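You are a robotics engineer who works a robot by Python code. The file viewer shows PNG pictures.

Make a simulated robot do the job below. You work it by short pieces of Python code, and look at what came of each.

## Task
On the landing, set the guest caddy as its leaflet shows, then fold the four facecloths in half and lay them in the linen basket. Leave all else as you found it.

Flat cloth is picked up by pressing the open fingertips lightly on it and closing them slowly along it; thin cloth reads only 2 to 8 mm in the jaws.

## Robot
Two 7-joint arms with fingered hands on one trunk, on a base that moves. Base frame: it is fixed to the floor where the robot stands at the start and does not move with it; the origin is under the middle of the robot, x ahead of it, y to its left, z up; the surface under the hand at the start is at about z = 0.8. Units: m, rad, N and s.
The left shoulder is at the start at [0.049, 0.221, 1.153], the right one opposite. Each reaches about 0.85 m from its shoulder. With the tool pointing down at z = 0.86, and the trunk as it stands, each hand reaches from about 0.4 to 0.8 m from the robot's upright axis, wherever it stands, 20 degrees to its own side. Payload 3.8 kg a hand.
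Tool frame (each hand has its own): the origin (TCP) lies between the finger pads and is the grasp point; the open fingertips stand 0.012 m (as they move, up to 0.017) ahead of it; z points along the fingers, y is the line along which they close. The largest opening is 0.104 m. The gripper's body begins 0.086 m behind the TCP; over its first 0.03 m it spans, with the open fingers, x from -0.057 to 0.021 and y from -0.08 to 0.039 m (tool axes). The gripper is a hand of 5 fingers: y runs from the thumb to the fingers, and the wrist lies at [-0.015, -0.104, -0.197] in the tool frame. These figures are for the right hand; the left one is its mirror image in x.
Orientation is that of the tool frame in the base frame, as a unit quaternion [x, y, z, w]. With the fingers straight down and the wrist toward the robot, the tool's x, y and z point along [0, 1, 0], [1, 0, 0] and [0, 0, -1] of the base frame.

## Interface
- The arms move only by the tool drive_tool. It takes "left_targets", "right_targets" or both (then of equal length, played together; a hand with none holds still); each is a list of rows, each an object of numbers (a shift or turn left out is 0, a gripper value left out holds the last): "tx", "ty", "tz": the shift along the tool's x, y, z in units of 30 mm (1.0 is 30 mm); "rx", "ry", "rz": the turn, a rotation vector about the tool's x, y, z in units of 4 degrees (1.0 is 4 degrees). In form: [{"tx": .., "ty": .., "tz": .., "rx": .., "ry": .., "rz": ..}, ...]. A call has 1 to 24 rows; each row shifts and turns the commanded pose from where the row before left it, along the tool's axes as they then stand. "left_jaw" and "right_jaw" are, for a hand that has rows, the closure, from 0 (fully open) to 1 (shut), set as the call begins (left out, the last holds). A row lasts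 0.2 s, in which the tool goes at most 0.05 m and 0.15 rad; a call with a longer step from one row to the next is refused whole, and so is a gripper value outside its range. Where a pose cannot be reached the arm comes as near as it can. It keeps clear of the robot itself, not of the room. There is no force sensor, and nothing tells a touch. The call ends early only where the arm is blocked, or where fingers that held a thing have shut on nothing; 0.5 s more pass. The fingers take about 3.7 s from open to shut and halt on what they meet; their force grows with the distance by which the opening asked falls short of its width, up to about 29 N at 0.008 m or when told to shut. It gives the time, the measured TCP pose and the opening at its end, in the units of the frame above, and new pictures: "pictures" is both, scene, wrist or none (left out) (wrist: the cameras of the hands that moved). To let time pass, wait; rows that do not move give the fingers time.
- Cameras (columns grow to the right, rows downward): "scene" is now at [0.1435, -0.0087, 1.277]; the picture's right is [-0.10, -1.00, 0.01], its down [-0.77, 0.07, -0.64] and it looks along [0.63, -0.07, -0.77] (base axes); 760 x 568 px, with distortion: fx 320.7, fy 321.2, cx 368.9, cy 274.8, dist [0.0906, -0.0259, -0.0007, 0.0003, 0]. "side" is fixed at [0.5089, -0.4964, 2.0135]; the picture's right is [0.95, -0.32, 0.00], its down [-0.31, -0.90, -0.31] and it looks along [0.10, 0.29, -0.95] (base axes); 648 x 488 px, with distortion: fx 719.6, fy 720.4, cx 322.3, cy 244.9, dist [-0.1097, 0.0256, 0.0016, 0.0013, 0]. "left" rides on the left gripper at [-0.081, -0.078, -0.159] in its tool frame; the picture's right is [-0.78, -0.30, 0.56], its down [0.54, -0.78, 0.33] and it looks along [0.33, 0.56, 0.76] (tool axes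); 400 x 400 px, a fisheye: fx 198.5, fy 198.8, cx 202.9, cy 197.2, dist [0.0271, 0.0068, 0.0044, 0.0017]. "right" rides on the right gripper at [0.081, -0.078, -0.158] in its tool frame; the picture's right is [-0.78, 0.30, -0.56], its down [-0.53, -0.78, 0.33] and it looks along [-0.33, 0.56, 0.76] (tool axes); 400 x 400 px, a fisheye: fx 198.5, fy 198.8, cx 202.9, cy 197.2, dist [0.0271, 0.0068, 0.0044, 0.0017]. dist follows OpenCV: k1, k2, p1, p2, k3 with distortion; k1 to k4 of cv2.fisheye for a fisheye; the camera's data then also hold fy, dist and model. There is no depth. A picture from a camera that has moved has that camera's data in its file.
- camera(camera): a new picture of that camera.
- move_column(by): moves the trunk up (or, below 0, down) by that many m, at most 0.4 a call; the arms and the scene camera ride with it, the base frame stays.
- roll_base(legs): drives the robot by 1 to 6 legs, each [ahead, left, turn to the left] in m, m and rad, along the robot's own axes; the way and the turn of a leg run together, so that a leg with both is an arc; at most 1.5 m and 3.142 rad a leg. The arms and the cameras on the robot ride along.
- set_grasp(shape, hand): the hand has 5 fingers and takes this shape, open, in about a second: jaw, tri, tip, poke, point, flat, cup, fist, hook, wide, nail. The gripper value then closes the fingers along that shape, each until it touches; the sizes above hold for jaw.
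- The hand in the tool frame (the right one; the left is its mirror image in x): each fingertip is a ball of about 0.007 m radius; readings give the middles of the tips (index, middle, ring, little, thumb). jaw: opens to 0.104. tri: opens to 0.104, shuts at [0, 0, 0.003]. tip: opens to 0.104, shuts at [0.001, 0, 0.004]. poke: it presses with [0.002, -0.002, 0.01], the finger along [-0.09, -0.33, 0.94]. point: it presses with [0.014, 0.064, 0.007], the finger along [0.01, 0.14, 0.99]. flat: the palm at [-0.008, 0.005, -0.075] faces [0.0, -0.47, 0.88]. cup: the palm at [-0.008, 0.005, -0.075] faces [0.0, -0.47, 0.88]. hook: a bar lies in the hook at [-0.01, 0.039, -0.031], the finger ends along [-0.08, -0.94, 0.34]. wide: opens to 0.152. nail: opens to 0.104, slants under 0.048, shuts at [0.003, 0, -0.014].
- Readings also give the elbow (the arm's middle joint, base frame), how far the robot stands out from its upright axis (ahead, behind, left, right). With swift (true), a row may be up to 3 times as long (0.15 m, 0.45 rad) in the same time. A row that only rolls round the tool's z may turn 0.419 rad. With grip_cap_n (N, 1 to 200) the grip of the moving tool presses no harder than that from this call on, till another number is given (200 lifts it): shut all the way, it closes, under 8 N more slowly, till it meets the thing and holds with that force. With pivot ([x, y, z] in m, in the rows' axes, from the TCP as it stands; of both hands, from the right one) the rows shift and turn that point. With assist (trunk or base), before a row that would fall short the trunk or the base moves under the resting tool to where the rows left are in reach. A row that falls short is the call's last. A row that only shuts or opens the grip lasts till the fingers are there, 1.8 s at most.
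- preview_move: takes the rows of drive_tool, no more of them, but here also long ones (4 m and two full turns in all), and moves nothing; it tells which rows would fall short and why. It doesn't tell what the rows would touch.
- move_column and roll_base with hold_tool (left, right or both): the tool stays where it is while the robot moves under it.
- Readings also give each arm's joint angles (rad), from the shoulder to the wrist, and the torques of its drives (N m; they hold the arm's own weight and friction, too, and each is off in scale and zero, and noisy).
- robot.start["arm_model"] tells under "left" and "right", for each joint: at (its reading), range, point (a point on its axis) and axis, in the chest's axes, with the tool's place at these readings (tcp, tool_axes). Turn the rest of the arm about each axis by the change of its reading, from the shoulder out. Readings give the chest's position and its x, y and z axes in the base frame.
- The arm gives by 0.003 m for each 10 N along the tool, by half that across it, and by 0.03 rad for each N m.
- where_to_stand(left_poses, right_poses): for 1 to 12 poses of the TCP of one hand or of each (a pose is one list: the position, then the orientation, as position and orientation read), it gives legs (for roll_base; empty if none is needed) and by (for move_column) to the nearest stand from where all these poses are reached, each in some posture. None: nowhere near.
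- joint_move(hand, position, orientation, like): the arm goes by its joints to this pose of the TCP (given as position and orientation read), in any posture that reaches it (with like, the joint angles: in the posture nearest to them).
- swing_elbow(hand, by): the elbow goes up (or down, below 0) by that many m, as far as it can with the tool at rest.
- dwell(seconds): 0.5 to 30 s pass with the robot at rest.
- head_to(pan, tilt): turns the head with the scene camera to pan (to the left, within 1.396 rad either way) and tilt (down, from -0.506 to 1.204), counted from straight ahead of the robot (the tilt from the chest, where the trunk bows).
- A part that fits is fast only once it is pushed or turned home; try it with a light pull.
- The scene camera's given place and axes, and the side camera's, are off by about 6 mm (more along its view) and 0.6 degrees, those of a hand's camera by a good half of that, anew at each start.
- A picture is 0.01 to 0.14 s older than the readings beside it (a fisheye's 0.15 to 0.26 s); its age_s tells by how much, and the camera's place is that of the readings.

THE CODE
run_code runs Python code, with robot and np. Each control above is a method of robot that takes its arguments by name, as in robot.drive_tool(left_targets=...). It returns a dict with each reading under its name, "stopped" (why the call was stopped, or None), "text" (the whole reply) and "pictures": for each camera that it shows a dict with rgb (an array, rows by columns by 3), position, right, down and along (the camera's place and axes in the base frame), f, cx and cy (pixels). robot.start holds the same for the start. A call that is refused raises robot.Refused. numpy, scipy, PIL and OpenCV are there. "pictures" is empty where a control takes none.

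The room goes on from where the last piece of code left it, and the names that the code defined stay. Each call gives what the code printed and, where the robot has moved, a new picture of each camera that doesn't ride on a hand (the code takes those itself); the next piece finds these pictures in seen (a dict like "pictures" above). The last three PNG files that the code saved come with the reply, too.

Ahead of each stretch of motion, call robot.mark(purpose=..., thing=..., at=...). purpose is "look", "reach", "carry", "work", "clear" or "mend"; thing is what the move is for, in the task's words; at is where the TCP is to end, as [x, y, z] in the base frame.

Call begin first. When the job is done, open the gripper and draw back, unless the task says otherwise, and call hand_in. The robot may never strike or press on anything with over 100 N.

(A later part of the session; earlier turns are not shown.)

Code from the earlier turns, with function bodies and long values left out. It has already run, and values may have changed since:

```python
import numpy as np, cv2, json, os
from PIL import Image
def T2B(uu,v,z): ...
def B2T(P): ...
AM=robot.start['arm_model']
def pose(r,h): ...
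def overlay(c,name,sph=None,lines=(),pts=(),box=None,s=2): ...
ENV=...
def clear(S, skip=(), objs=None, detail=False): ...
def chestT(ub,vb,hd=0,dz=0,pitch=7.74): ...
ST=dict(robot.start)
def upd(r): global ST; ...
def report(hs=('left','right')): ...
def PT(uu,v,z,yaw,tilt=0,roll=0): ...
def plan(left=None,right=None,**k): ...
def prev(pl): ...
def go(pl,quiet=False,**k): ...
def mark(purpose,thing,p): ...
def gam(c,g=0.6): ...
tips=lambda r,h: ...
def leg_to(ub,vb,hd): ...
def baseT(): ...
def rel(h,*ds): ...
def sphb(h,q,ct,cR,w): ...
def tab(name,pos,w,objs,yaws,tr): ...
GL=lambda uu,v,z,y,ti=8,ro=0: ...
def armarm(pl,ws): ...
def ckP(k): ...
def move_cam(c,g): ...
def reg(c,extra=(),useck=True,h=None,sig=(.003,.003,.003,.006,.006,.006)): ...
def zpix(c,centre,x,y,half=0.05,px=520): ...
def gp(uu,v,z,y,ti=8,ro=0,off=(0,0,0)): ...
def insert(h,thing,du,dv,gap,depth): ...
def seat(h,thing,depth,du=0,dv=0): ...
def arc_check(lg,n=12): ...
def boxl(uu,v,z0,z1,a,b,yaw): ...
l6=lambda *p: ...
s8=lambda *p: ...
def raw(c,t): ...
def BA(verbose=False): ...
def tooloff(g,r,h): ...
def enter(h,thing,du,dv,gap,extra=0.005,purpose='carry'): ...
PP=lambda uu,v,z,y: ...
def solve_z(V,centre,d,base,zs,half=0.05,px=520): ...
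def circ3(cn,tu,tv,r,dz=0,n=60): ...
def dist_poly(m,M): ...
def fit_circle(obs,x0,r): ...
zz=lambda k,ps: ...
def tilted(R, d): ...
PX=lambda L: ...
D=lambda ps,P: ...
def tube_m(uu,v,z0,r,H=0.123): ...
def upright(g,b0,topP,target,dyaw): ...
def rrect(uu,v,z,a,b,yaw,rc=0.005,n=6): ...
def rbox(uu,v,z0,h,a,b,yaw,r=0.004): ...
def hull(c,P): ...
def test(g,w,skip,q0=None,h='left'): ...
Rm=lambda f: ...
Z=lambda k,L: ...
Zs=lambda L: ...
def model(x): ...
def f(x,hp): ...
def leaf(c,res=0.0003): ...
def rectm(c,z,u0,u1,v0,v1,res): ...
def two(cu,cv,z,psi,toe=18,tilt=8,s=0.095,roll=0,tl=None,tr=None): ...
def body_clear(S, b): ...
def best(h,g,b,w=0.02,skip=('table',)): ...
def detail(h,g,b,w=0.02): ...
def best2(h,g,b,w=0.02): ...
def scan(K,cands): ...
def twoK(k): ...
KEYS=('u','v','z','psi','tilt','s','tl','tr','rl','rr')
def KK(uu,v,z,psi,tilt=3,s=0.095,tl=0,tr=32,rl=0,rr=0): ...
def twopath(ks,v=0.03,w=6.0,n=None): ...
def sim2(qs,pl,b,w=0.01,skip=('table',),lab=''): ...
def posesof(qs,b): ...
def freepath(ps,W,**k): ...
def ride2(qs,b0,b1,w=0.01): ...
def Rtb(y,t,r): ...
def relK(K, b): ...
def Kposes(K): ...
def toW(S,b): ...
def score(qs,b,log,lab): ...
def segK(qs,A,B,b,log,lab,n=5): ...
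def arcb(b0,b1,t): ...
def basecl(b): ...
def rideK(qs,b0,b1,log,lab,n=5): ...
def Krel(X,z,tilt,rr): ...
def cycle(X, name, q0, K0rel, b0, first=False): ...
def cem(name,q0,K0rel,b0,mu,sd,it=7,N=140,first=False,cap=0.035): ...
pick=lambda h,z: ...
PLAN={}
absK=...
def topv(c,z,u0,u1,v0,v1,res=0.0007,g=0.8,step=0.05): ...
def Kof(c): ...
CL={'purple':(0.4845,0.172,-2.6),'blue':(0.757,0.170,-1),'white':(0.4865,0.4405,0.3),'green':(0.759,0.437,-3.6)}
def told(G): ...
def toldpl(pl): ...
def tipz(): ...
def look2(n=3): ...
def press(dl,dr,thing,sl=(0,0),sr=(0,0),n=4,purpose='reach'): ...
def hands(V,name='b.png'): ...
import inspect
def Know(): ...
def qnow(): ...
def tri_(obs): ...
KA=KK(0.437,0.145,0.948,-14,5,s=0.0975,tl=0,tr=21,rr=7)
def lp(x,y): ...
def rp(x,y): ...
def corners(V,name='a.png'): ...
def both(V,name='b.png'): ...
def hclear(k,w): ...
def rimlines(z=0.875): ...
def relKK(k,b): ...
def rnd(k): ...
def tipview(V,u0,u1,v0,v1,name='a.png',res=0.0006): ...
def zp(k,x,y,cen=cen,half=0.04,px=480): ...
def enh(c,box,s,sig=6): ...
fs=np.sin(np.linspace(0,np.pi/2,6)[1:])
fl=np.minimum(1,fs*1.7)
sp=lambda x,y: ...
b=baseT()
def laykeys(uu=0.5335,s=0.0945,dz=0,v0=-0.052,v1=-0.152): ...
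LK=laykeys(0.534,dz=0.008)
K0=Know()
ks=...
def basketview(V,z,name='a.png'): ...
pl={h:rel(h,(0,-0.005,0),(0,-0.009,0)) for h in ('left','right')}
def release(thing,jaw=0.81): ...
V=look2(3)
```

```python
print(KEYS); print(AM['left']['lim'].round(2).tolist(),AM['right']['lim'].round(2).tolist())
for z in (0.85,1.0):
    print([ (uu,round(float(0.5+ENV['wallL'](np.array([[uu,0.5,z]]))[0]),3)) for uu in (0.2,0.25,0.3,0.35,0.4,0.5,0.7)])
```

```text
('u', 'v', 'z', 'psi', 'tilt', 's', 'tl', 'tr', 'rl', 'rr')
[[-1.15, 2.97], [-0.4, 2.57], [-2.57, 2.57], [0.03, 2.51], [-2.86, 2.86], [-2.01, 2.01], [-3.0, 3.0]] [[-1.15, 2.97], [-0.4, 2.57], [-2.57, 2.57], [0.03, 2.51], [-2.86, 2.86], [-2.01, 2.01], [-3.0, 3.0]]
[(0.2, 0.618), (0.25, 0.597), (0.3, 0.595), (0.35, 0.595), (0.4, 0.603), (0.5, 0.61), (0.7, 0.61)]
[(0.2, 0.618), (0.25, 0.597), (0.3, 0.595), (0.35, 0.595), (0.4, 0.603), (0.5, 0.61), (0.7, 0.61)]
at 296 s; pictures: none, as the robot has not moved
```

```python
def KAr(k,n): return np.tile([k[a] for a in KEYS],(n,1)).astype(float)
def Kr(X,k): K=KAr(k,len(X)); K[:,0]=X[:,0]; K[:,1]=X[:,1]; K[:,3]=X[:,2]; return K
def cycle(X,name,q0,K0rel,b0,first=False):
    n=len(X); log=[]; qs={h:np.tile(q,(n,1)) for h,q in q0.items()}; bp,bb=X[:,:3],X[:,3:6]; cu,cv,ps_=CL[name]; b0=np.tile(b0,(n,1))
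    A=np.tile(K0rel,(n,1))
    Rd=Kr(X[:,6:9],KK(0,0,0.935,0,4,tl=4,tr=8,rl=2,rr=6)); sc=segK(qs,A,Rd,b0,log,'retreat'); sc=np.minimum(sc,rideK(qs,b0,bp,log,'ride out',8)); A=Rd
    Kp=relK(KAr(KK(cu-0.011,cv-0.002,0.816,ps_,1,s=0.094,tl=0,tr=8,rl=0,rr=10),n),bp); sc=np.minimum(sc,segK(qs,A,Kp,bp,log,'approach',6))
    Kc=Kr(X[:,9:12],KK(0,0,1.003,0,15,rr=4)); Kl=Kp.copy(); Kl[:,2]=0.9; Kl[:,:2]=0.85*Kp[:,:2]+0.15*Kc[:,:2]; sc=np.minimum(sc,segK(qs,Kp,Kl,bp,log,'lift',1)); sc=np.minimum(sc,segK(qs,Kl,Kc,bp,log,'lift',3)); sc=np.minimum(sc,rideK(qs,bp,bb,log,'ride in',8)); B=Kc
    for i,k in enumerate([laykeys(dz=0.02,v1=-0.14)[j] for j in (0,3)]): K=relK(KAr(k,n),bb); sc=np.minimum(sc,segK(qs,B,K,bb,log,'lay%d'%i,5 if i==0 else 2)); B=K
    cost=np.linalg.norm(bp[:,:2]-bb[:,:2],axis=1)+np.linalg.norm(bp[:,:2]-b0[:,:2],axis=1)+0.004*np.abs(bp[:,2]-bb[:,2])*2+np.linalg.norm(Kc[:,:2]-Kp[:,:2],axis=1)+np.linalg.norm(Kc[:,:2]-B[:,:2],axis=1)+0.002*(np.abs(Kc[:,3]-Kp[:,3])+np.abs(Kc[:,3]-B[:,3]))+(np.linalg.norm(A[:,:2]-Kp[:,:2],axis=1)+np.linalg.norm(A[:,:2]-K0rel[:2],axis=1))
    return sc,cost,log,qs,B
import time; t=time.time()
b=baseT(); K0=Know(); K0rel=KAr(relKK(K0,b),1)[0]
xw,qw,Bw=cem('white',qnow(),K0rel,np.array(b,float),PLAN['white'],[.04,.05,7,.03,.03,4,.04,.05,10,.04,.05,10],it=8,N=160,cap=0.03); print(time.time()-t)
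```

```text
white [  0.01   0.16  21.82   0.01   0.13 -23.33   0.58   0.01  23.89   0.54   0.03 -14.54] score -0.003 cost 0.89 [('approach l env', -0.003), ('lift l env', 0.001), ('ride in l env', 0.011), ('approach r lim', 0.016), ('retreat l lim', 0.027)]
   q {'left': [1.06, 0.14, -0.56, 0.86, 1.36, -1.01, -1.1], 'right': [2.09, 0.03, -2.37, 1.87, 1.05, -1.53, 2.51]}
2.9833805561065674
at 296 s; pictures: none, as the robot has not moved
```

```python
def Kpick(name): cu,cv,ps_=CL[name]; return KK(cu-0.011,cv-0.007,0.816,ps_,1,s=0.0905,tl=-8,tr=20,rl=-2,rr=10)
def cycle(X,name,q0,K0rel,b0,first=False):
    n=len(X); log=[]; qs={h:np.tile(q,(n,1)) for h,q in q0.items()}; bp,bb=X[:,:3],X[:,3:6]; b0=np.tile(b0,(n,1))
    A=np.tile(K0rel,(n,1))
    Rd=Kr(X[:,6:9],KK(0,0,0.935,0,4,tl=0,tr=12,rl=2,rr=6)); sc=segK(qs,A,Rd,b0,log,'retreat'); sc=np.minimum(sc,rideK(qs,b0,bp,log,'ride out',8)); A=Rd
    K1=relK(KAr(dict(Kpick(name),tr=3,rr=0),n),bp); sc=np.minimum(sc,segK(qs,A,K1,bp,log,'approach',6))
    Kp=relK(KAr(Kpick(name),n),bp); sc=np.minimum(sc,segK(qs,K1,Kp,bp,log,'pinch2',2))
    Kc=Kr(X[:,9:12],KK(0,0,1.003,0,15,s=0.0895,rr=4)); Kl=Kp.copy(); Kl[:,2]=0.9; Kl[:,:2]=0.85*Kp[:,:2]+0.15*Kc[:,:2]; sc=np.minimum(sc,segK(qs,Kp,Kl,bp,log,'lift',1)); sc=np.minimum(sc,segK(qs,Kl,Kc,bp,log,'lift',3)); sc=np.minimum(sc,rideK(qs,bp,bb,log,'ride in',8)); B=Kc
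    for i,k in enumerate([laykeys(0.528,s=0.0895,dz=0.02,v1=-0.14)[j] for j in (0,3)]): K=relK(KAr(k,n),bb); sc=np.minimum(sc,segK(qs,B,K,bb,log,'lay%d'%i,5 if i==0 else 2)); B=K
    cost=np.linalg.norm(bp[:,:2]-bb[:,:2],axis=1)+np.linalg.norm(bp[:,:2]-b0[:,:2],axis=1)+0.004*np.abs(bp[:,2]-bb[:,2])*2+np.linalg.norm(Kc[:,:2]-Kp[:,:2],axis=1)+np.linalg.norm(Kc[:,:2]-B[:,:2],axis=1)+0.002*(np.abs(Kc[:,3]-Kp[:,3])+np.abs(Kc[:,3]-B[:,3]))+(np.linalg.norm(A[:,:2]-Kp[:,:2],axis=1)+np.linalg.norm(A[:,:2]-K0rel[:2],axis=1))
    return sc,cost,log,qs,B
sd=[.04,.05,7,.03,.03,4,.04,.05,10,.04,.05,10]
xw,qw,Bw=cem('white',qnow(),K0rel,np.array(b,float),PLAN['white'],sd,it=12,N=240,cap=0.035)
xg,qg,Bg=cem('green',qw,Bw,xw[3:6],PLAN['green'],sd,it=12,N=240,cap=0.035)
xg2,qg2,Bg2=cem('green',qnow(),K0rel,np.array(b,float),PLAN['green'],sd,it=12,N=240,cap=0.035)
```

```text
white [ -0.02   0.12  18.95   0.01   0.11 -28.63   0.63   0.01 -12.84   0.59   0.04 -17.17] score 0.026 cost 0.94 [('pinch2 l env', 0.026), ('approach l env', 0.026), ('lay0 r body', 0.035), ('lay1 r body', 0.037), ('ride out l env', 0.037)]
   q {'left': [0.89, 0.35, -0.52, 1.18, 1.34, -1.0, -0.95], 'right': [1.93, 0.03, -2.2, 1.8, 0.91, -1.67, 2.39]}
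green [  0.12   0.09  19.64   0.03   0.19 -34.37   0.58   0.02 -10.63   0.6    0.   -53.1 ] score 0.028 cost 1.06 [('ride out l env', 0.028), ('approach l env', 0.028), ('approach r body', 0.029), ('pinch2 l reach', 0.031), ('approach l reach', 0.031)]
   q {'left': [0.9, 0.28, -0.49, 1.15, 1.21, -0.95, -0.85], 'right': [2.1, 0.0, -2.4, 1.84, 0.94, -1.4, 2.42]}
green [  0.11   0.12  18.35   0.     0.19 -31.6    0.62  -0.02 -17.22   0.63  -0.07 -27.57] score 0.033 cost 1.18 [('approach l env', 0.033), ('approach r body', 0.033), ('lift l env', 0.036), ('pinch2 l reach', 0.036), ('approach l reach', 0.036)]
   q {'left': [1.02, 0.21, -0.52, 0.93, 1.29, -0.95, -0.99], 'right': [1.9, 0.17, -2.2, 1.77, 0.77, -1.57, 2.25]}
at 296 s; pictures: none, as the robot has not moved
```

```python
def simcycle(name,Sp,rd,kc,Sb,q0,K0,b,dz=0.02):
    Kp=Kpick(name); K1=dict(Kp,tr=3,rr=0); print('rel pick',rnd(relKK(Kp,Sp)))
    q1=sim2(q0,twopath([K0,absK(rd,b)]),b,w=0.046,lab='ready'); ride2(q1,b,Sp,0.046)
    G=twoK(K1); P0=twoK(absK(rd,Sp)); wait=PT(*(B2T(G['left'][0])+np.array([-0.0,-0.0,0.075])),K1['psi']+6,1,0)
    q2=sim2(q1,freepath(P0,{'left':[wait],'right':[(G['right'][0]+[0,0,0.04],G['right'][1]),G['right']]}),Sp,w=0.046,lab='right pinch')
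    G2=twoK(Kp); q2=sim2(q2,freepath({'left':wait,'right':G['right']},{'left':[(wait[0]-[0,0,0.01],wait[1]),G2['left']],'right':[G2['right'],(G2['right'][0]+[0,0,0.01],G2['right'][1])]}),Sp,w=0.046,lab='left pinch')
    Kc=absK(kc,Sp); Kl=dict(Kp,z=0.92,u=0.8*Kp['u']+0.2*Kc['u'],v=0.8*Kp['v']+0.2*Kc['v'],tilt=5,tr=24,rr=8)
    q3=sim2(q2,twopath([Kp,Kl,Kc]),Sp,lab='lift'); ride2(q3,Sp,Sb); print(rnd(Kc),rnd(absK(kc,Sb)))
    LK=laykeys(0.528,s=0.0895,dz=dz,v1=-0.14); q4=sim2(q3,twopath([absK(kc,Sb)]+LK),Sb,lab='lay'); return q4
Sp=(-0.02,0.12,19); rd=KK(0.60,0.03,0.94,-15,4,s=0.095,tl=0,tr=14,rl=2,rr=6); kc=KK(0.57,0.05,1.008,-24,15,s=0.0895,rr=4); Sb=(0.04,0.19,-37)
q4=simcycle('white',Sp,rd,kc,Sb,qnow(),K0,b); print(arc_check(leg_to(*Sp)))
```

```text
rel pick {'u': 0.571, 'v': 0.135, 'z': 0.816, 'psi': -18.7, 'tilt': 1.0, 's': 0.09, 'tl': -8.0, 'tr': 20.0, 'rl': -2.0, 'rr': 10.0}
ready n 8 arm-arm 0.030
    l (0.0444, 'bR', 0, 0) body 0.046 err 0.0000 lim (0.61, 6) q2max 0.45 [ 0.96  0.44 -0.58  1.63  0.61 -1.4   0.35] elb [0.49 0.32 0.99] reach 0.47
    r (0.0348, 'bN', 19, 0) body 0.042 err 0.0000 lim (0.46, 3) q2max 0.60 [ 2.04  0.6  -2.03  1.83  1.03 -0.98  1.53] elb [ 0.04 -0.22  1.22] reach 0.43
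  ride [  0.07   0.25 -42.91] [-0.02  0.12 19.  ] {'left': (0.0237, 'wallL', 51), 'right': (0.0536, 'bL', 19)}
right pinch n 8 arm-arm -0.007
    l (0.0153, 'wallL', 41, 7) body 0.049 err 0.0000 lim (0.61, 6) q2max 0.65 [ 0.78  0.65 -0.48  1.7   0.7  -1.33  0.26] elb [0.06 0.56 0.98] reach 0.45
    r (0.155, 'wallL', 37, 5) body 0.025 err 0.0000 lim (0.47, 2) q2max 0.55 [ 1.78  0.07 -2.07  1.48  0.99 -1.23  1.93] elb [0.38 0.03 1.16] reach 0.50
left pinch n 6 arm-arm 0.011
    l (0.0152, 'wallL', 41, 0) body 0.058 err 0.0000 lim (0.69, 6) q2max 0.65 [ 0.67  0.63 -0.53  1.64  0.57 -1.18  0.3 ] elb [0.04 0.54 0.96] reach 0.47
    r (0.1601, 'wallL', 37, 0) body 0.026 err 0.0000 lim (0.47, 3) q2max 0.28 [ 1.81  0.28 -2.09  1.66  0.84 -0.9   1.83] elb [ 0.39 -0.03  1.17] reach 0.46
lift n 10 arm-arm 0.025
    l (0.0263, 'wallL', 41, 0) body 0.055 err 0.0000 lim (0.62, 6) q2max 0.64 [ 0.91  0.56 -0.48  1.84  0.73 -1.33  0.23] elb [0.1  0.55 0.99] reach 0.42
    r (0.2112, 'wallL', 37, 0) body 0.037 err 0.0000 lim (0.43, 4) q2max 0.64 [ 2.22  0.64 -2.04  2.08  0.89 -1.01  1.64] elb [ 0.36 -0.14  1.26] reach 0.37
  ride [-0.02  0.12 19.  ] [  0.04   0.19 -37.  ] {'left': (0.0171, 'wallL', 51), 'right': (0.119, 'bL', 19)}
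{'u': 0.503, 'v': 0.353, 'z': 1.008, 'psi': -5.0, 'tilt': 15.0, 's': 0.089, 'tl': 0.0, 'tr': 32.0, 'rl': 0.0, 'rr': 4.0} {'u': 0.525, 'v': -0.113, 'z': 1.008, 'psi': -61.0, 'tilt': 15.0, 's': 0.089, 'tl': 0.0, 'tr': 32.0, 'rl': 0.0, 'rr': 4.0}
lay n 13 arm-arm 0.049
    l (0.0266, 'bF', 16, 12) body 0.045 err 0.0000 lim (0.7, 4) q2max 0.60 [ 0.83  0.37 -0.49  1.27  1.2  -0.93 -0.78] elb [0.43 0.29 0.96] reach 0.53
    r (0.0134, 'bN', 11, 12) body 0.023 err 0.0000 lim (0.3, 3) q2max 0.58 [ 1.98  0.08 -2.26  1.85  0.81 -1.52  2.32] elb [ 0.18 -0.19  1.21] reach 0.42
[0.05  0.063 0.077 0.092 0.108 0.125 0.142 0.16  0.169 0.163 0.157 0.152]
at 296 s; pictures: none, as the robot has not moved
```

```python
rd=KK(0.585,0.03,0.94,-20,4,s=0.097,tl=0,tr=14,rl=2,rr=5)
pl=twopath([K0,absK(rd,b)],v=0.03,w=5); q1=sim2(qnow(),pl,b,w=0.046,lab='ready'); ride2(q1,b,Sp,0.046)
def ridearc(qs,b0,b1,w=0.046,n=20):
    o={}
    for h,q in qs.items():
        ww=[]
        for t in np.linspace(0,1,n):
            bb=arcb(np.array([b0],float),np.array([b1],float),t)[0]; ch=chestT(*bb); S,P=sphb(h,np.array([q]),ch[0],ch[1],w); ww.append(clear(S[0],(),None,True)[0]+(round(t,2),))
        o[h]=min(ww)
    print('  arc',o,'base',np.round(min(basecl(arcb(np.array([b0],float),np.array([b1],float),t))[0] for t in np.linspace(0,1,n)),3))
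ridearc(q1,b,Sp)
```

```text
ready n 8 arm-arm 0.032
    l (0.0445, 'bR', 0, 0) body 0.046 err 0.0000 lim (0.63, 6) q2max 0.47 [ 0.95  0.47 -0.58  1.64  0.69 -1.38  0.27] elb [0.5  0.32 0.99] reach 0.47
    r (0.0343, 'bN', 19, 0) body 0.042 err 0.0000 lim (0.47, 3) q2max 0.60 [ 2.04  0.6  -2.01  1.91  0.99 -1.11  1.66] elb [ 0.04 -0.22  1.22] reach 0.41
  ride [  0.07   0.25 -42.91] [-0.02  0.12 19.  ] {'left': (0.0173, 'wallL', 51), 'right': (0.052, 'bL', 19)}
  arc {'left': (0.0131, 'wallL', 51, np.float64(0.68)), 'right': (0.052, 'bL', 19, np.float64(0.37))} base 0.072
at 296 s; pictures: none, as the robot has not moved
```

```python
for rd,Sp in [(KK(0.585,-0.01,0.94,-20,4,s=0.097,tl=0,tr=14,rl=0,rr=7),(-0.02,0.12,19)),(KK(0.585,0.0,0.94,-12,4,s=0.097,tl=-3,tr=16,rl=0,rr=7),(-0.025,0.11,19)),(KK(0.60,0.01,0.94,-14,4,s=0.097,tl=-4,tr=16,rl=0,rr=7),(-0.03,0.11,19))]:
    pl=twopath([K0,absK(rd,b)],v=0.03,w=5); q1=sim2(qnow(),pl,b,w=0.046,lab='ready'); ridearc(q1,b,Sp); print(rnd(absK(rd,Sp)))
```

```text
ready n 8 arm-arm 0.032
    l (0.0437, 'bR', 0, 0) body 0.045 err 0.0000 lim (0.6, 6) q2max 0.41 [ 0.98  0.38 -0.64  1.62  0.59 -1.4   0.32] elb [0.49 0.3  0.99] reach 0.47
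    r (0.0325, 'bN', 19, 1) body 0.043 err 0.0000 lim (0.46, 3) q2max 0.74 [ 2.08  0.74 -2.06  1.97  0.97 -1.03  1.62] elb [ 0.   -0.22  1.22] reach 0.39
  arc {'left': (0.0336, 'wallL', 51, np.float64(0.74)), 'right': (0.0519, 'bN', 19, np.float64(0.0))} base 0.072
{'u': 0.536, 'v': 0.301, 'z': 0.94, 'psi': -1.0, 'tilt': 4.0, 's': 0.097, 'tl': 0.0, 'tr': 14.0, 'rl': 0.0, 'rr': 7.0}
ready n 10 arm-arm 0.032
    l (0.0436, 'bR', 0, 0) body 0.044 err 0.0000 lim (0.5, 6) q2max 0.43 [ 0.93  0.38 -0.62  1.72  0.44 -1.5   0.51] elb [0.48 0.3  0.98] reach 0.45
    r (0.0328, 'bN', 19, 1) body 0.043 err 0.0000 lim (0.46, 3) q2max 0.74 [ 2.1   0.74 -2.1   1.91  1.05 -0.85  1.41] elb [ 0.   -0.22  1.23] reach 0.41
  arc {'left': (0.0443, 'wallL', 51, np.float64(0.74)), 'right': (0.0519, 'bL', 19, np.float64(0.47))} base 0.072
{'u': 0.528, 'v': 0.3, 'z': 0.94, 'psi': 7.0, 'tilt': 4.0, 's': 0.097, 'tl': -3.0, 'tr': 16.0, 'rl': 0.0, 'rr': 7.0}
ready n 9 arm-arm 0.031
    l (0.0437, 'bR', 0, 0) body 0.045 err 0.0000 lim (0.55, 6) q2max 0.42 [ 0.97  0.38 -0.62  1.64  0.48 -1.46  0.46] elb [0.48 0.3  0.98] reach 0.47
    r (0.034, 'bN', 19, 0) body 0.043 err 0.0000 lim (0.46, 3) q2max 0.68 [ 2.07  0.68 -2.07  1.85  1.05 -0.88  1.44] elb [ 0.02 -0.22  1.23] reach 0.42
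  arc {'left': (0.0423, 'wallL', 51, np.float64(0.74)), 'right': (0.0521, 'bL', 19, np.float64(0.42))} base 0.072
{'u': 0.534, 'v': 0.315, 'z': 0.94, 'psi': 5.0, 'tilt': 4.0, 's': 0.097, 'tl': -4.0, 'tr': 16.0, 'rl': 0.0, 'rr': 7.0}
at 296 s; pictures: none, as the robot has not moved
```

```python
rd=KK(0.575,0.0,0.94,-17,4,s=0.097,tl=-2,tr=14,rl=0,rr=7); Sp=(-0.025,0.11,19)
pl=twopath([K0,absK(rd,b)],v=0.03,w=5); q1=sim2(qnow(),pl,b,w=0.046,lab='ready'); ridearc(q1,b,Sp)
mark('reach','white facecloth',T2B(0.476,0.343,0.816)); go(toldpl(pl),left_jaw=0.555,right_jaw=0.555,quiet=True)
ridearc(qnow(),baseT(),Sp); lg=leg_to(*Sp); print(lg,arc_check(lg).min())
r=upd(robot.roll_base(legs=[lg])); report(); print(baseT())
V=look2(3); both(V)
Image.fromarray(np.hstack([topv(V[k],0.807,0.33,0.65,0.29,0.64,res=0.0006) for k in ('scene','left','right')])).save('a.png')
```

```text
ready n 9 arm-arm 0.029
    l (0.0439, 'bR', 0, 0) body 0.045 err 0.0000 lim (0.55, 6) q2max 0.43 [ 0.94  0.41 -0.62  1.71  0.53 -1.46  0.42] elb [0.48 0.31 0.98] reach 0.45
    r (0.0323, 'bN', 19, 1) body 0.043 err 0.0000 lim (0.46, 3) q2max 0.74 [ 2.08  0.74 -2.07  1.98  0.98 -1.    1.59] elb [ 0.   -0.22  1.23] reach 0.39
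  arc {'left': (0.0375, 'wallL', 51, np.float64(0.74)), 'right': (0.0519, 'bN', 19, np.float64(0.0))} base 0.072
  arc {'left': (0.0411, 'wallL', 51, np.float64(0.74)), 'right': (0.0575, 'bL', 19, np.float64(0.42))} base 0.072
[-0.069, -0.1686, 1.0805] 0.05
left uvz [0.5175 0.3885 0.9363] yaw,tilt,roll [3.3 4.  0. ] w 0.0455 q [0.932, 0.391, -0.614, 1.705, 0.517, -1.456, 0.407] elbow [0.123 0.494 0.976]
right uvz [0.5219 0.2    0.9438] yaw,tilt,roll [15.5  4.   7.1] w 0.0459 q [2.07, 0.737, -2.039, 1.977, 0.986, -1.016, 1.581] elbow [ 0.36  -0.179  1.223]
stopped None t 301.6 base [-0.0478, 0.1024, 0.543] chest [-0.0408, 0.1075, 1.1571] [0.8471, 0.5137, -0.1362]
(np.float64(-0.02431095330166617), np.float64(0.11036112336128247), np.float64(18.511608275603706))
at 302 s; pictures: scene, side, b.png, a.png
```

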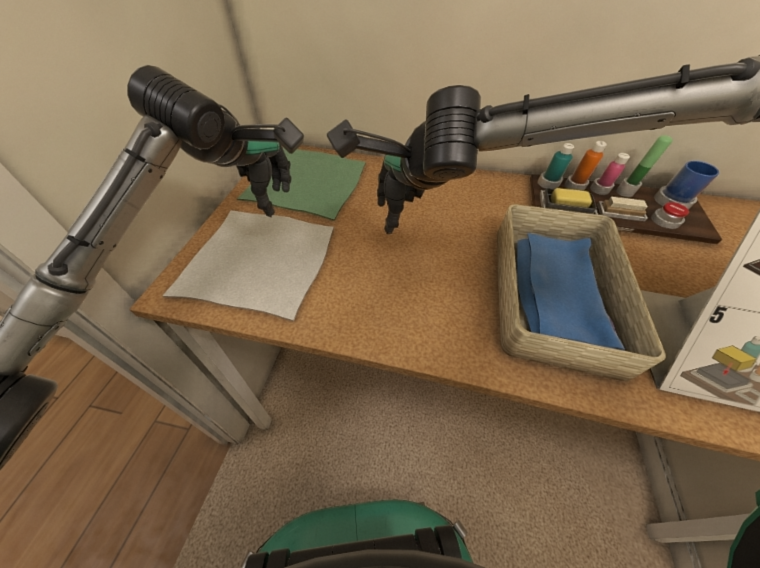

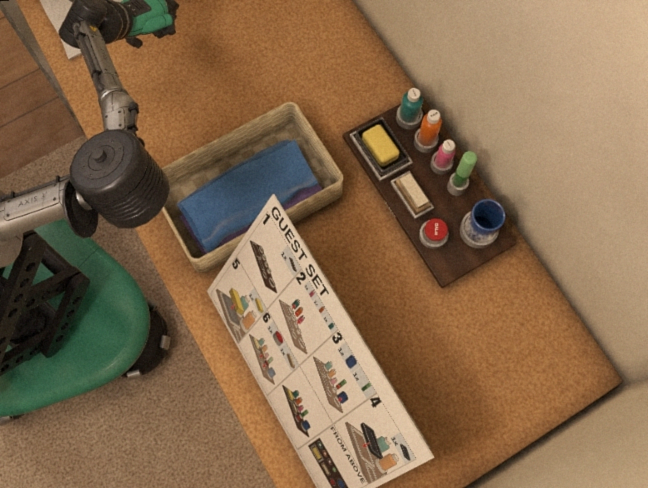

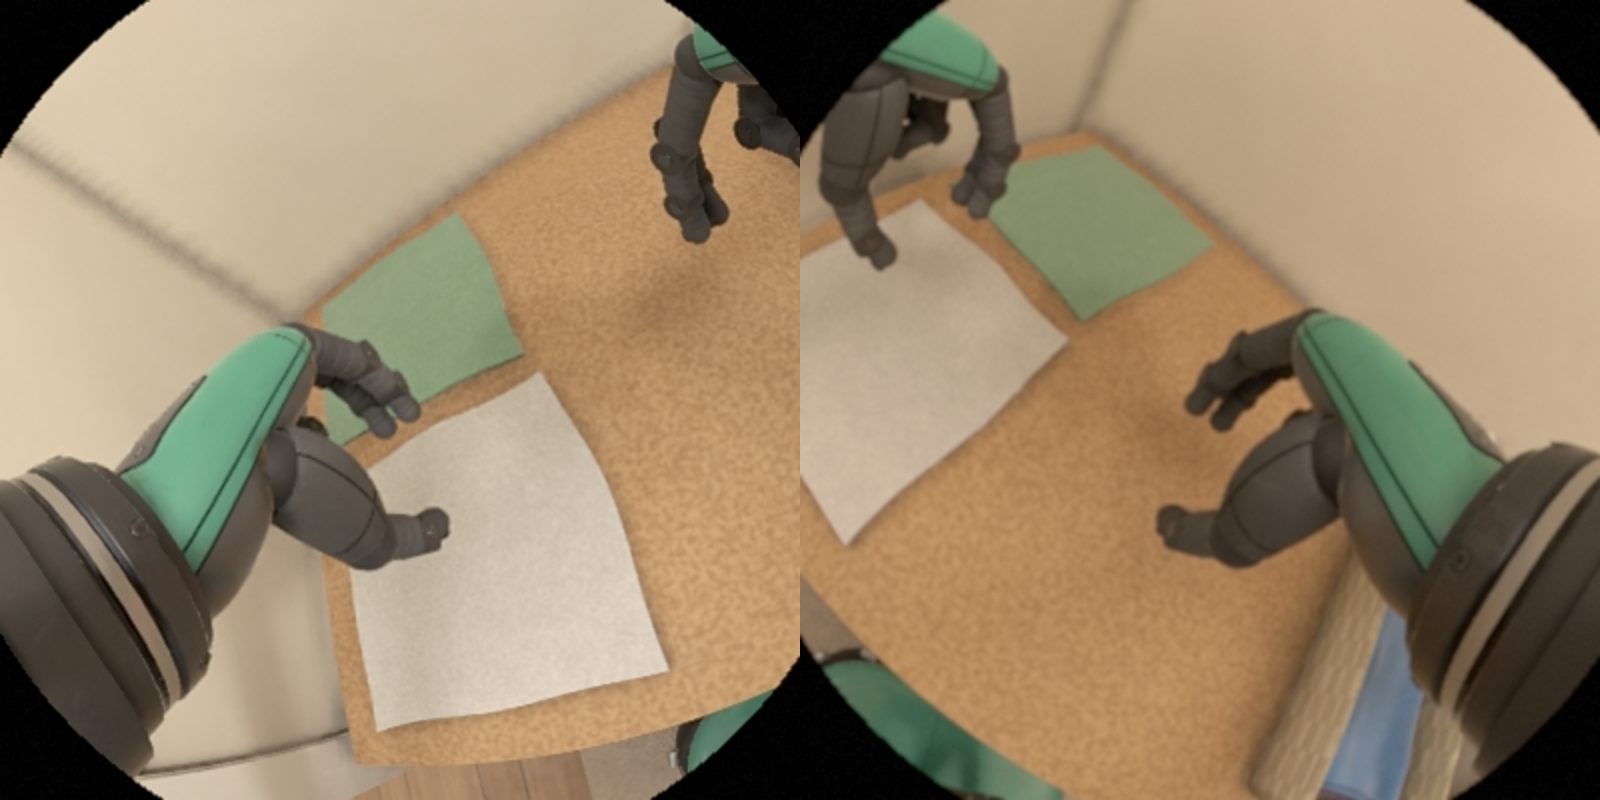

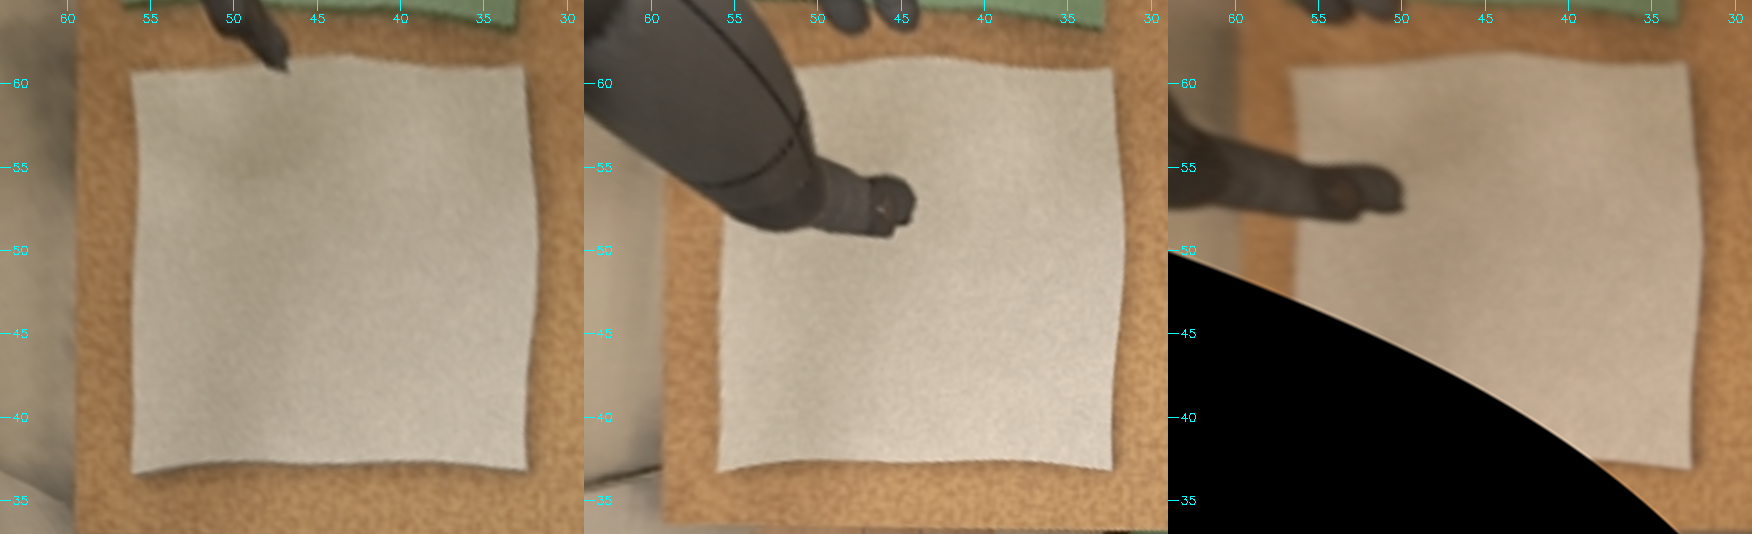

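```python
def seg(a,c,n=20): return np.array([T2B(*(np.array(a)*(1-t)+np.array(c)*t)) for t in np.linspace(0,1,n)])
L=[seg((0.36,0.61,0),(0.92,0.61,0)),seg((0.27,0.595,0),(0.27,0.595,1.2)),seg((0.36,0.595,0),(0.36,0.595,1.2)),seg((0.925,0.61,0.8),(0.925,0.61,1.3))]
Image.fromarray(overlay(gam(V['scene'],0.8),None,lines=L,box=(0,0,380,500),s=2.4)).save('a.png')
Image.fromarray(overlay(gam(V['left'],0.8),None,lines=L,box=(0,60,300,400),s=3)).save('b.png')
```

```text
at 302 s; pictures: a.png, b.png
```

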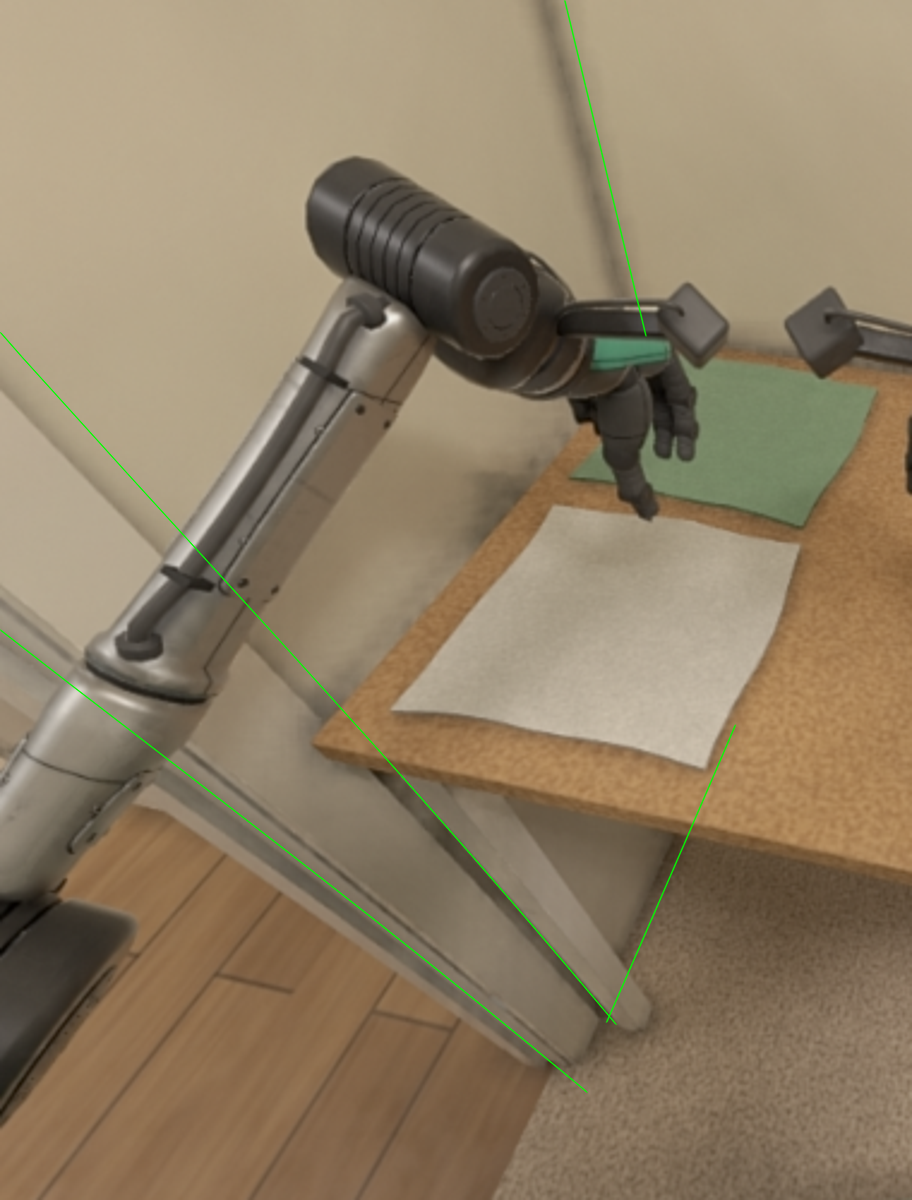

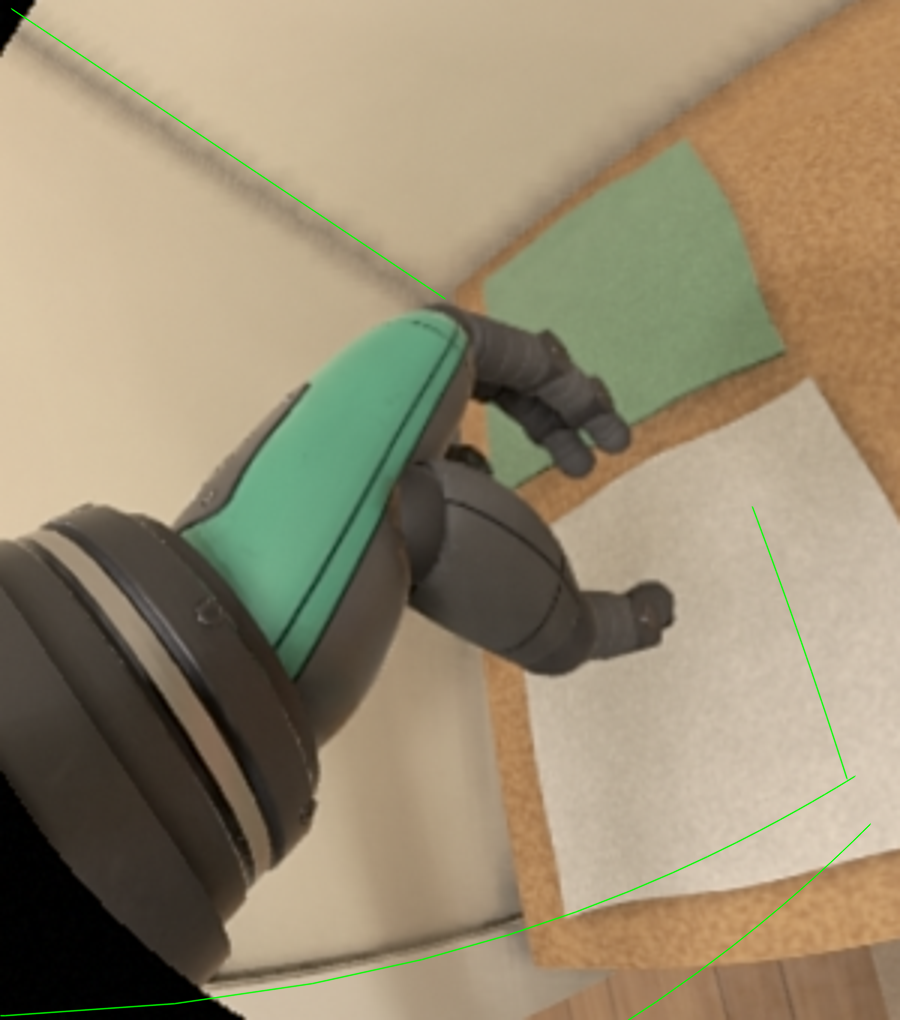

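```python
b=baseT()
wait=PT(0.535,0.517,0.872,6,2,0); tR=PT(0.4805,0.3455,0.838,3,1,0)
pl=plan(left=[PT(0.53,0.47,0.915,5,3,0),wait],right=[PT(0.495,0.285,0.895,8,2,3),PT(0.4815,0.341,0.855,3.5,1,0),tR],v=0.028)
q1=sim2(qnow(),pl,b,w=0.046); prev(pl)
```

```text
n 9 arm-arm 0.016
    l (0.0357, 'wallL', 27, 8) body 0.046 err 0.0000 lim (0.56, 6) q2max 0.50 [ 0.9   0.5  -0.52  1.41  0.64 -1.23  0.17] elb [0.1  0.52 0.98] reach 0.51
    r (0.1529, 'wallL', 37, 8) body 0.023 err 0.0000 lim (0.44, 2) q2max 0.69 [ 1.79  0.04 -2.02  1.42  1.03 -1.25  1.86] elb [0.37 0.02 1.16] reach 0.51
every row is in reach
at 302 s; pictures: scene, side
```

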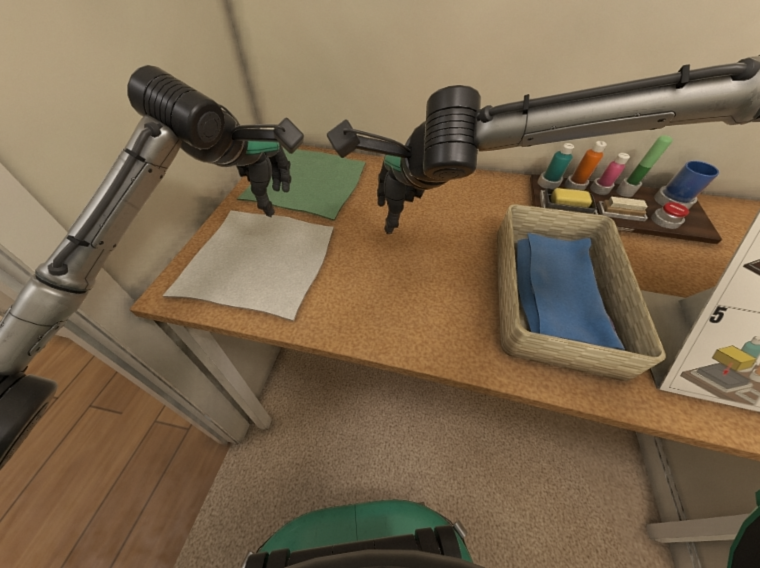

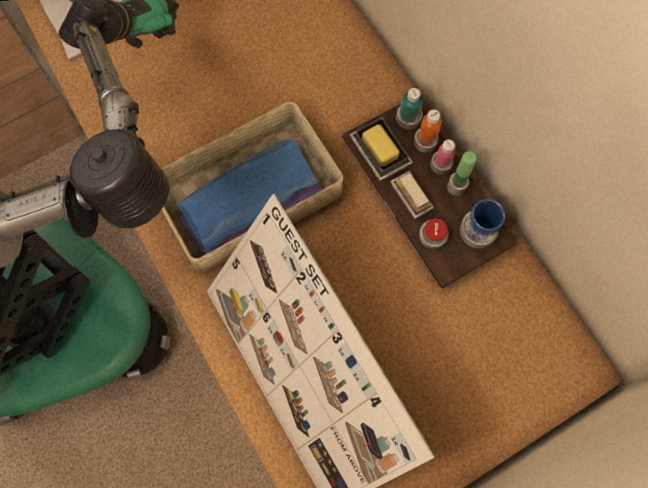

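```python
wait=PT(0.542,0.517,0.872,6,2,0)
pl=plan(left=[PT(0.535,0.478,0.915,4,3,0),wait],right=[PT(0.493,0.280,0.895,9,2,4),PT(0.4815,0.340,0.855,3.5,1,0.5),tR],v=0.028)
q1=sim2(qnow(),pl,b,w=0.046)
mark('reach','white facecloth',tR[0]); go(pl); tipz()
V=look2(3); hands(V,'b.png'); tipview(V,0.33,0.65,0.29,0.60)
```

```text
n 9 arm-arm 0.024
    l (0.0357, 'wallL', 27, 8) body 0.046 err 0.0000 lim (0.56, 6) q2max 0.48 [ 0.92  0.48 -0.53  1.37  0.63 -1.22  0.16] elb [0.11 0.52 0.98] reach 0.52
    r (0.1529, 'wallL', 37, 8) body 0.023 err 0.0000 lim (0.45, 2) q2max 0.70 [ 1.79  0.04 -2.02  1.42  1.03 -1.25  1.86] elb [0.37 0.02 1.16] reach 0.51
left uvz [0.5417 0.5175 0.8726] yaw,tilt,roll [5.8 2.2 0.1] w 0.0455 q [0.932, 0.468, -0.525, 1.354, 0.63, -1.215, 0.145] elbow [0.11  0.515 0.984]
right uvz [0.4801 0.3467 0.8376] yaw,tilt,roll [3.1 1.  0.2] w 0.0459 q [1.784, 0.049, -2.012, 1.414, 1.021, -1.251, 1.85] elbow [0.365 0.022 1.162]
stopped None t 304.6 base [-0.0479, 0.1025, 0.543] chest [-0.0414, 0.1074, 1.1575] [0.8476, 0.5131, -0.1353]
left [[0.5726, 0.5128, 0.8696], [0.5708, 0.5295, 0.8704], [0.5106, 0.5139, 0.8684]] [15.47, 3.26, 4.8, 4.64, -0.01, 0.77, 0.1]
right [[0.5097, 0.3563, 0.8342], [0.5112, 0.3409, 0.8342], [0.45, 0.3456, 0.8344]] [13.21, -0.43, 9.19, -2.33, -0.68, -0.26, 0.09]
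at 305 s; pictures: scene, side, b.png, a.png
```

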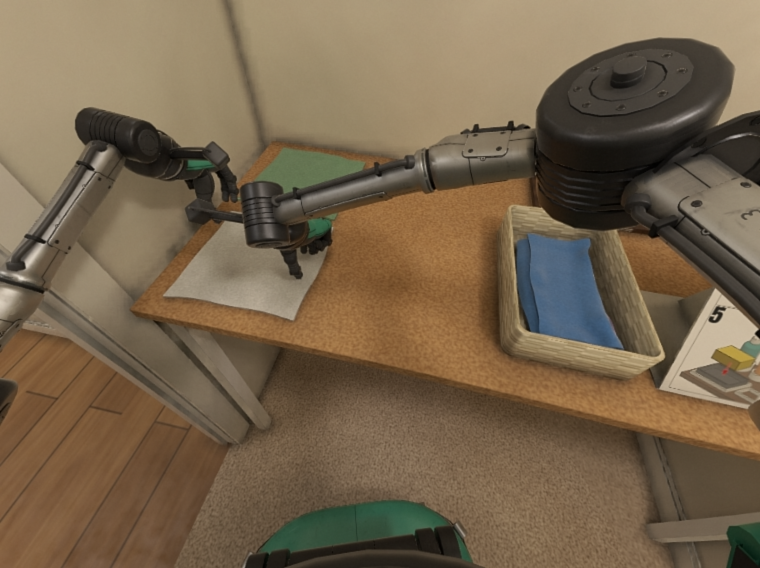

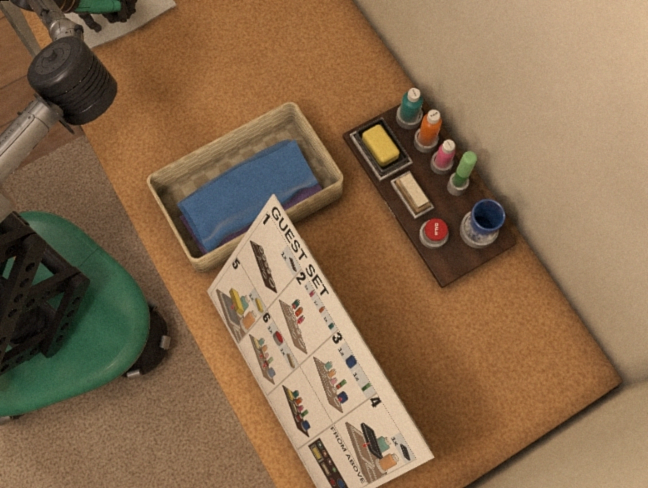

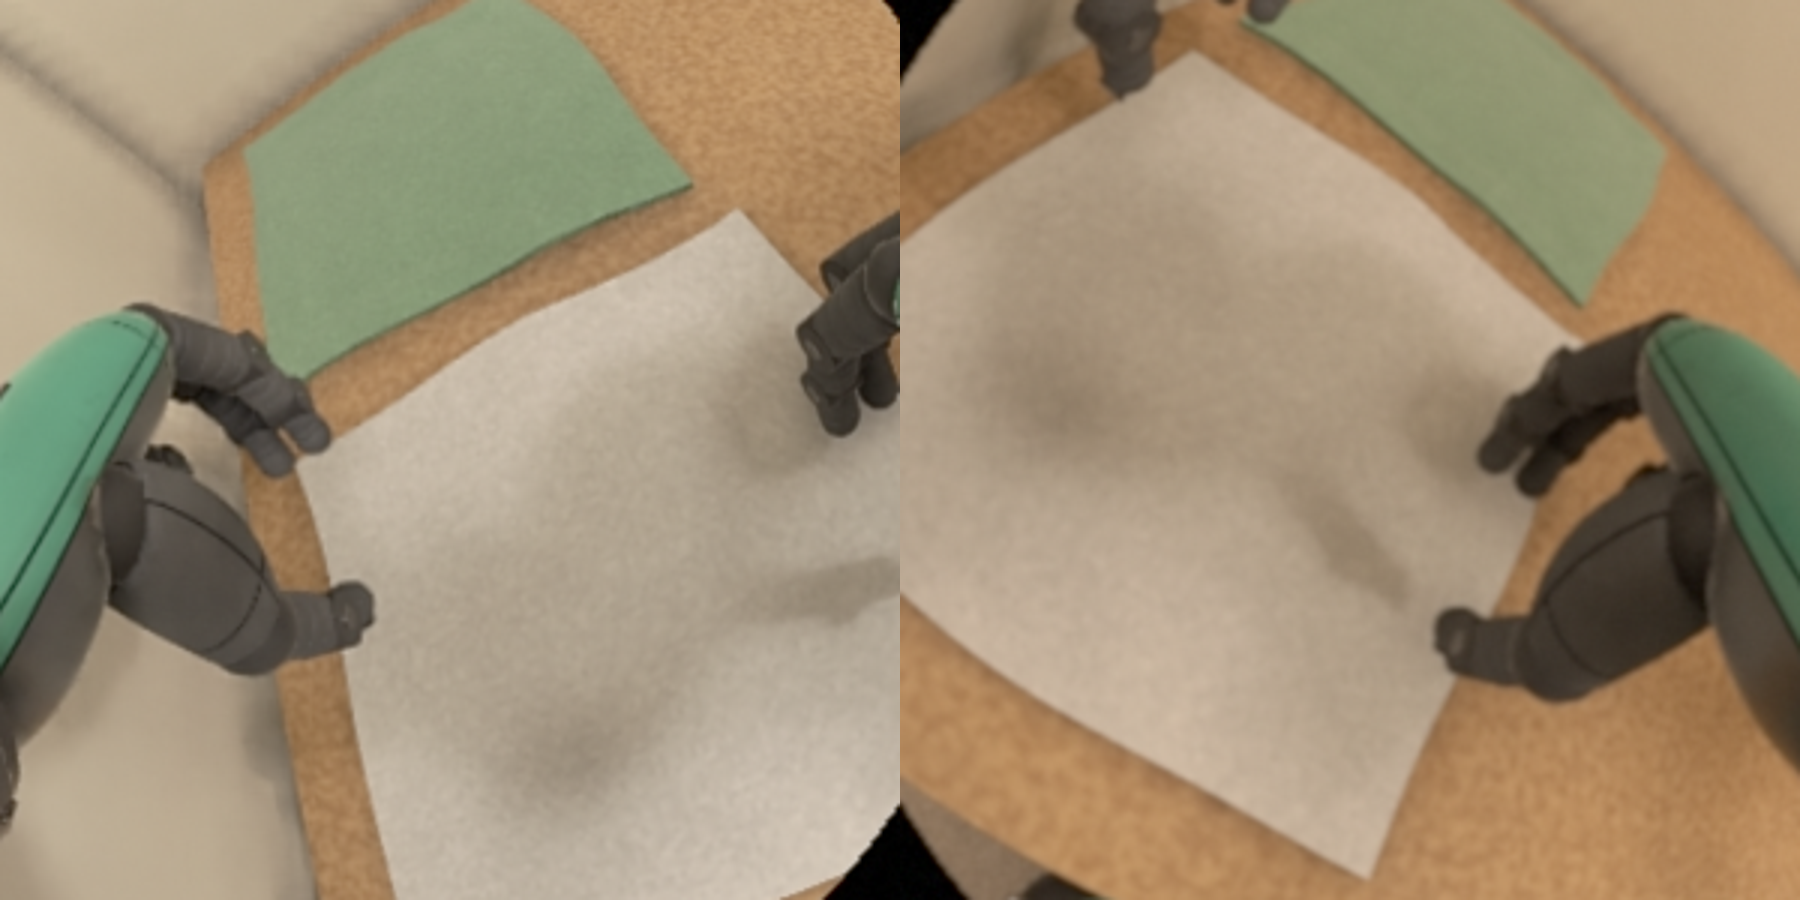

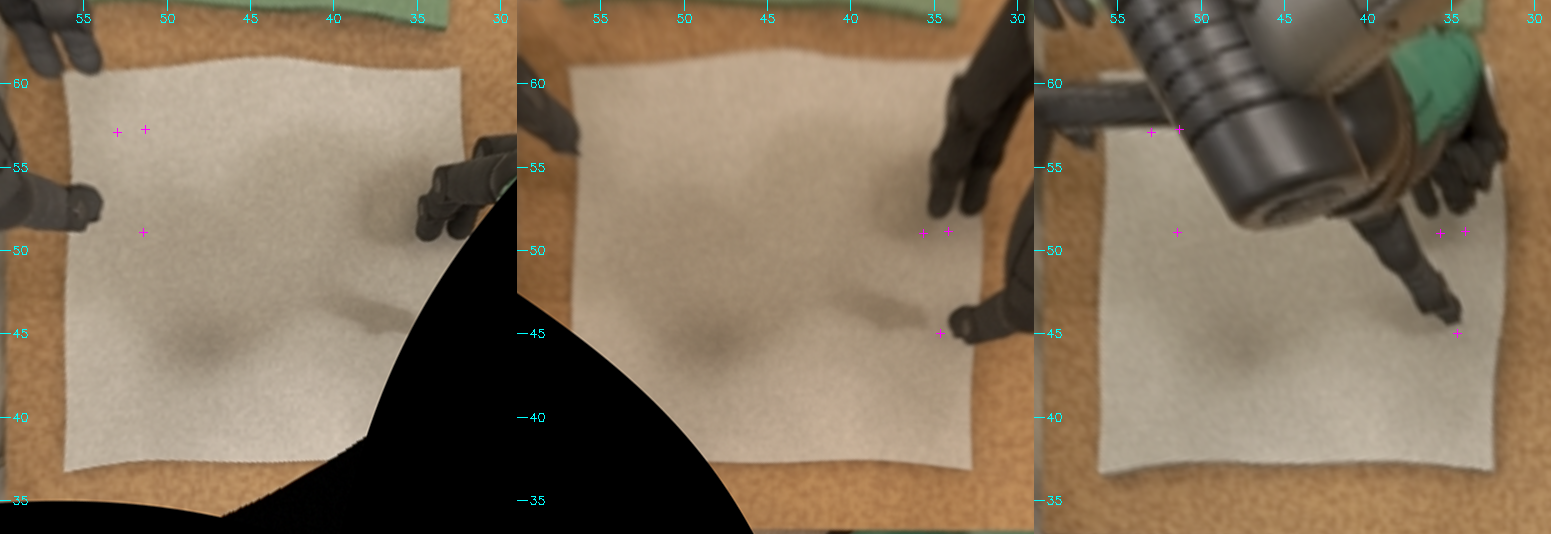

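```python
def press1(h,d,thing,sh=(0,0),purpose='reach',**k):
    pl={h:rel(h,*[(sh[0]*c,sh[1]*c,-d*a**1.3) for a,c in zip(fs,fl)])}
    t0=np.array(ST[h+'_joint torques']); mark(purpose,thing,pl[h][-1][0]); go(pl,quiet=True,**k)
    print(h,B2T(pose(ST,h)[0]).round(4),'err',(B2T(pose(ST,h)[0]-pl[h][-1][0])*1000).round(1),'dtau',(np.array(ST[h+'_joint torques'])-t0).round(2)); print(B2T(tips(ST,h))[[0,1,4]].round(4).tolist())
press1('right',0.0198,'white facecloth',(0.0003,0))
```

```text
right [0.4809 0.3462 0.8194] err [ 0.5 -0.5  1.6] dtau [-1.18 -0.26 -1.19  0.14  0.16  0.03 -0.04]
[[0.5105, 0.3558, 0.816], [0.5112, 0.3387, 0.8159], [0.4508, 0.3451, 0.8161]]
at 306 s; pictures: scene, side
```

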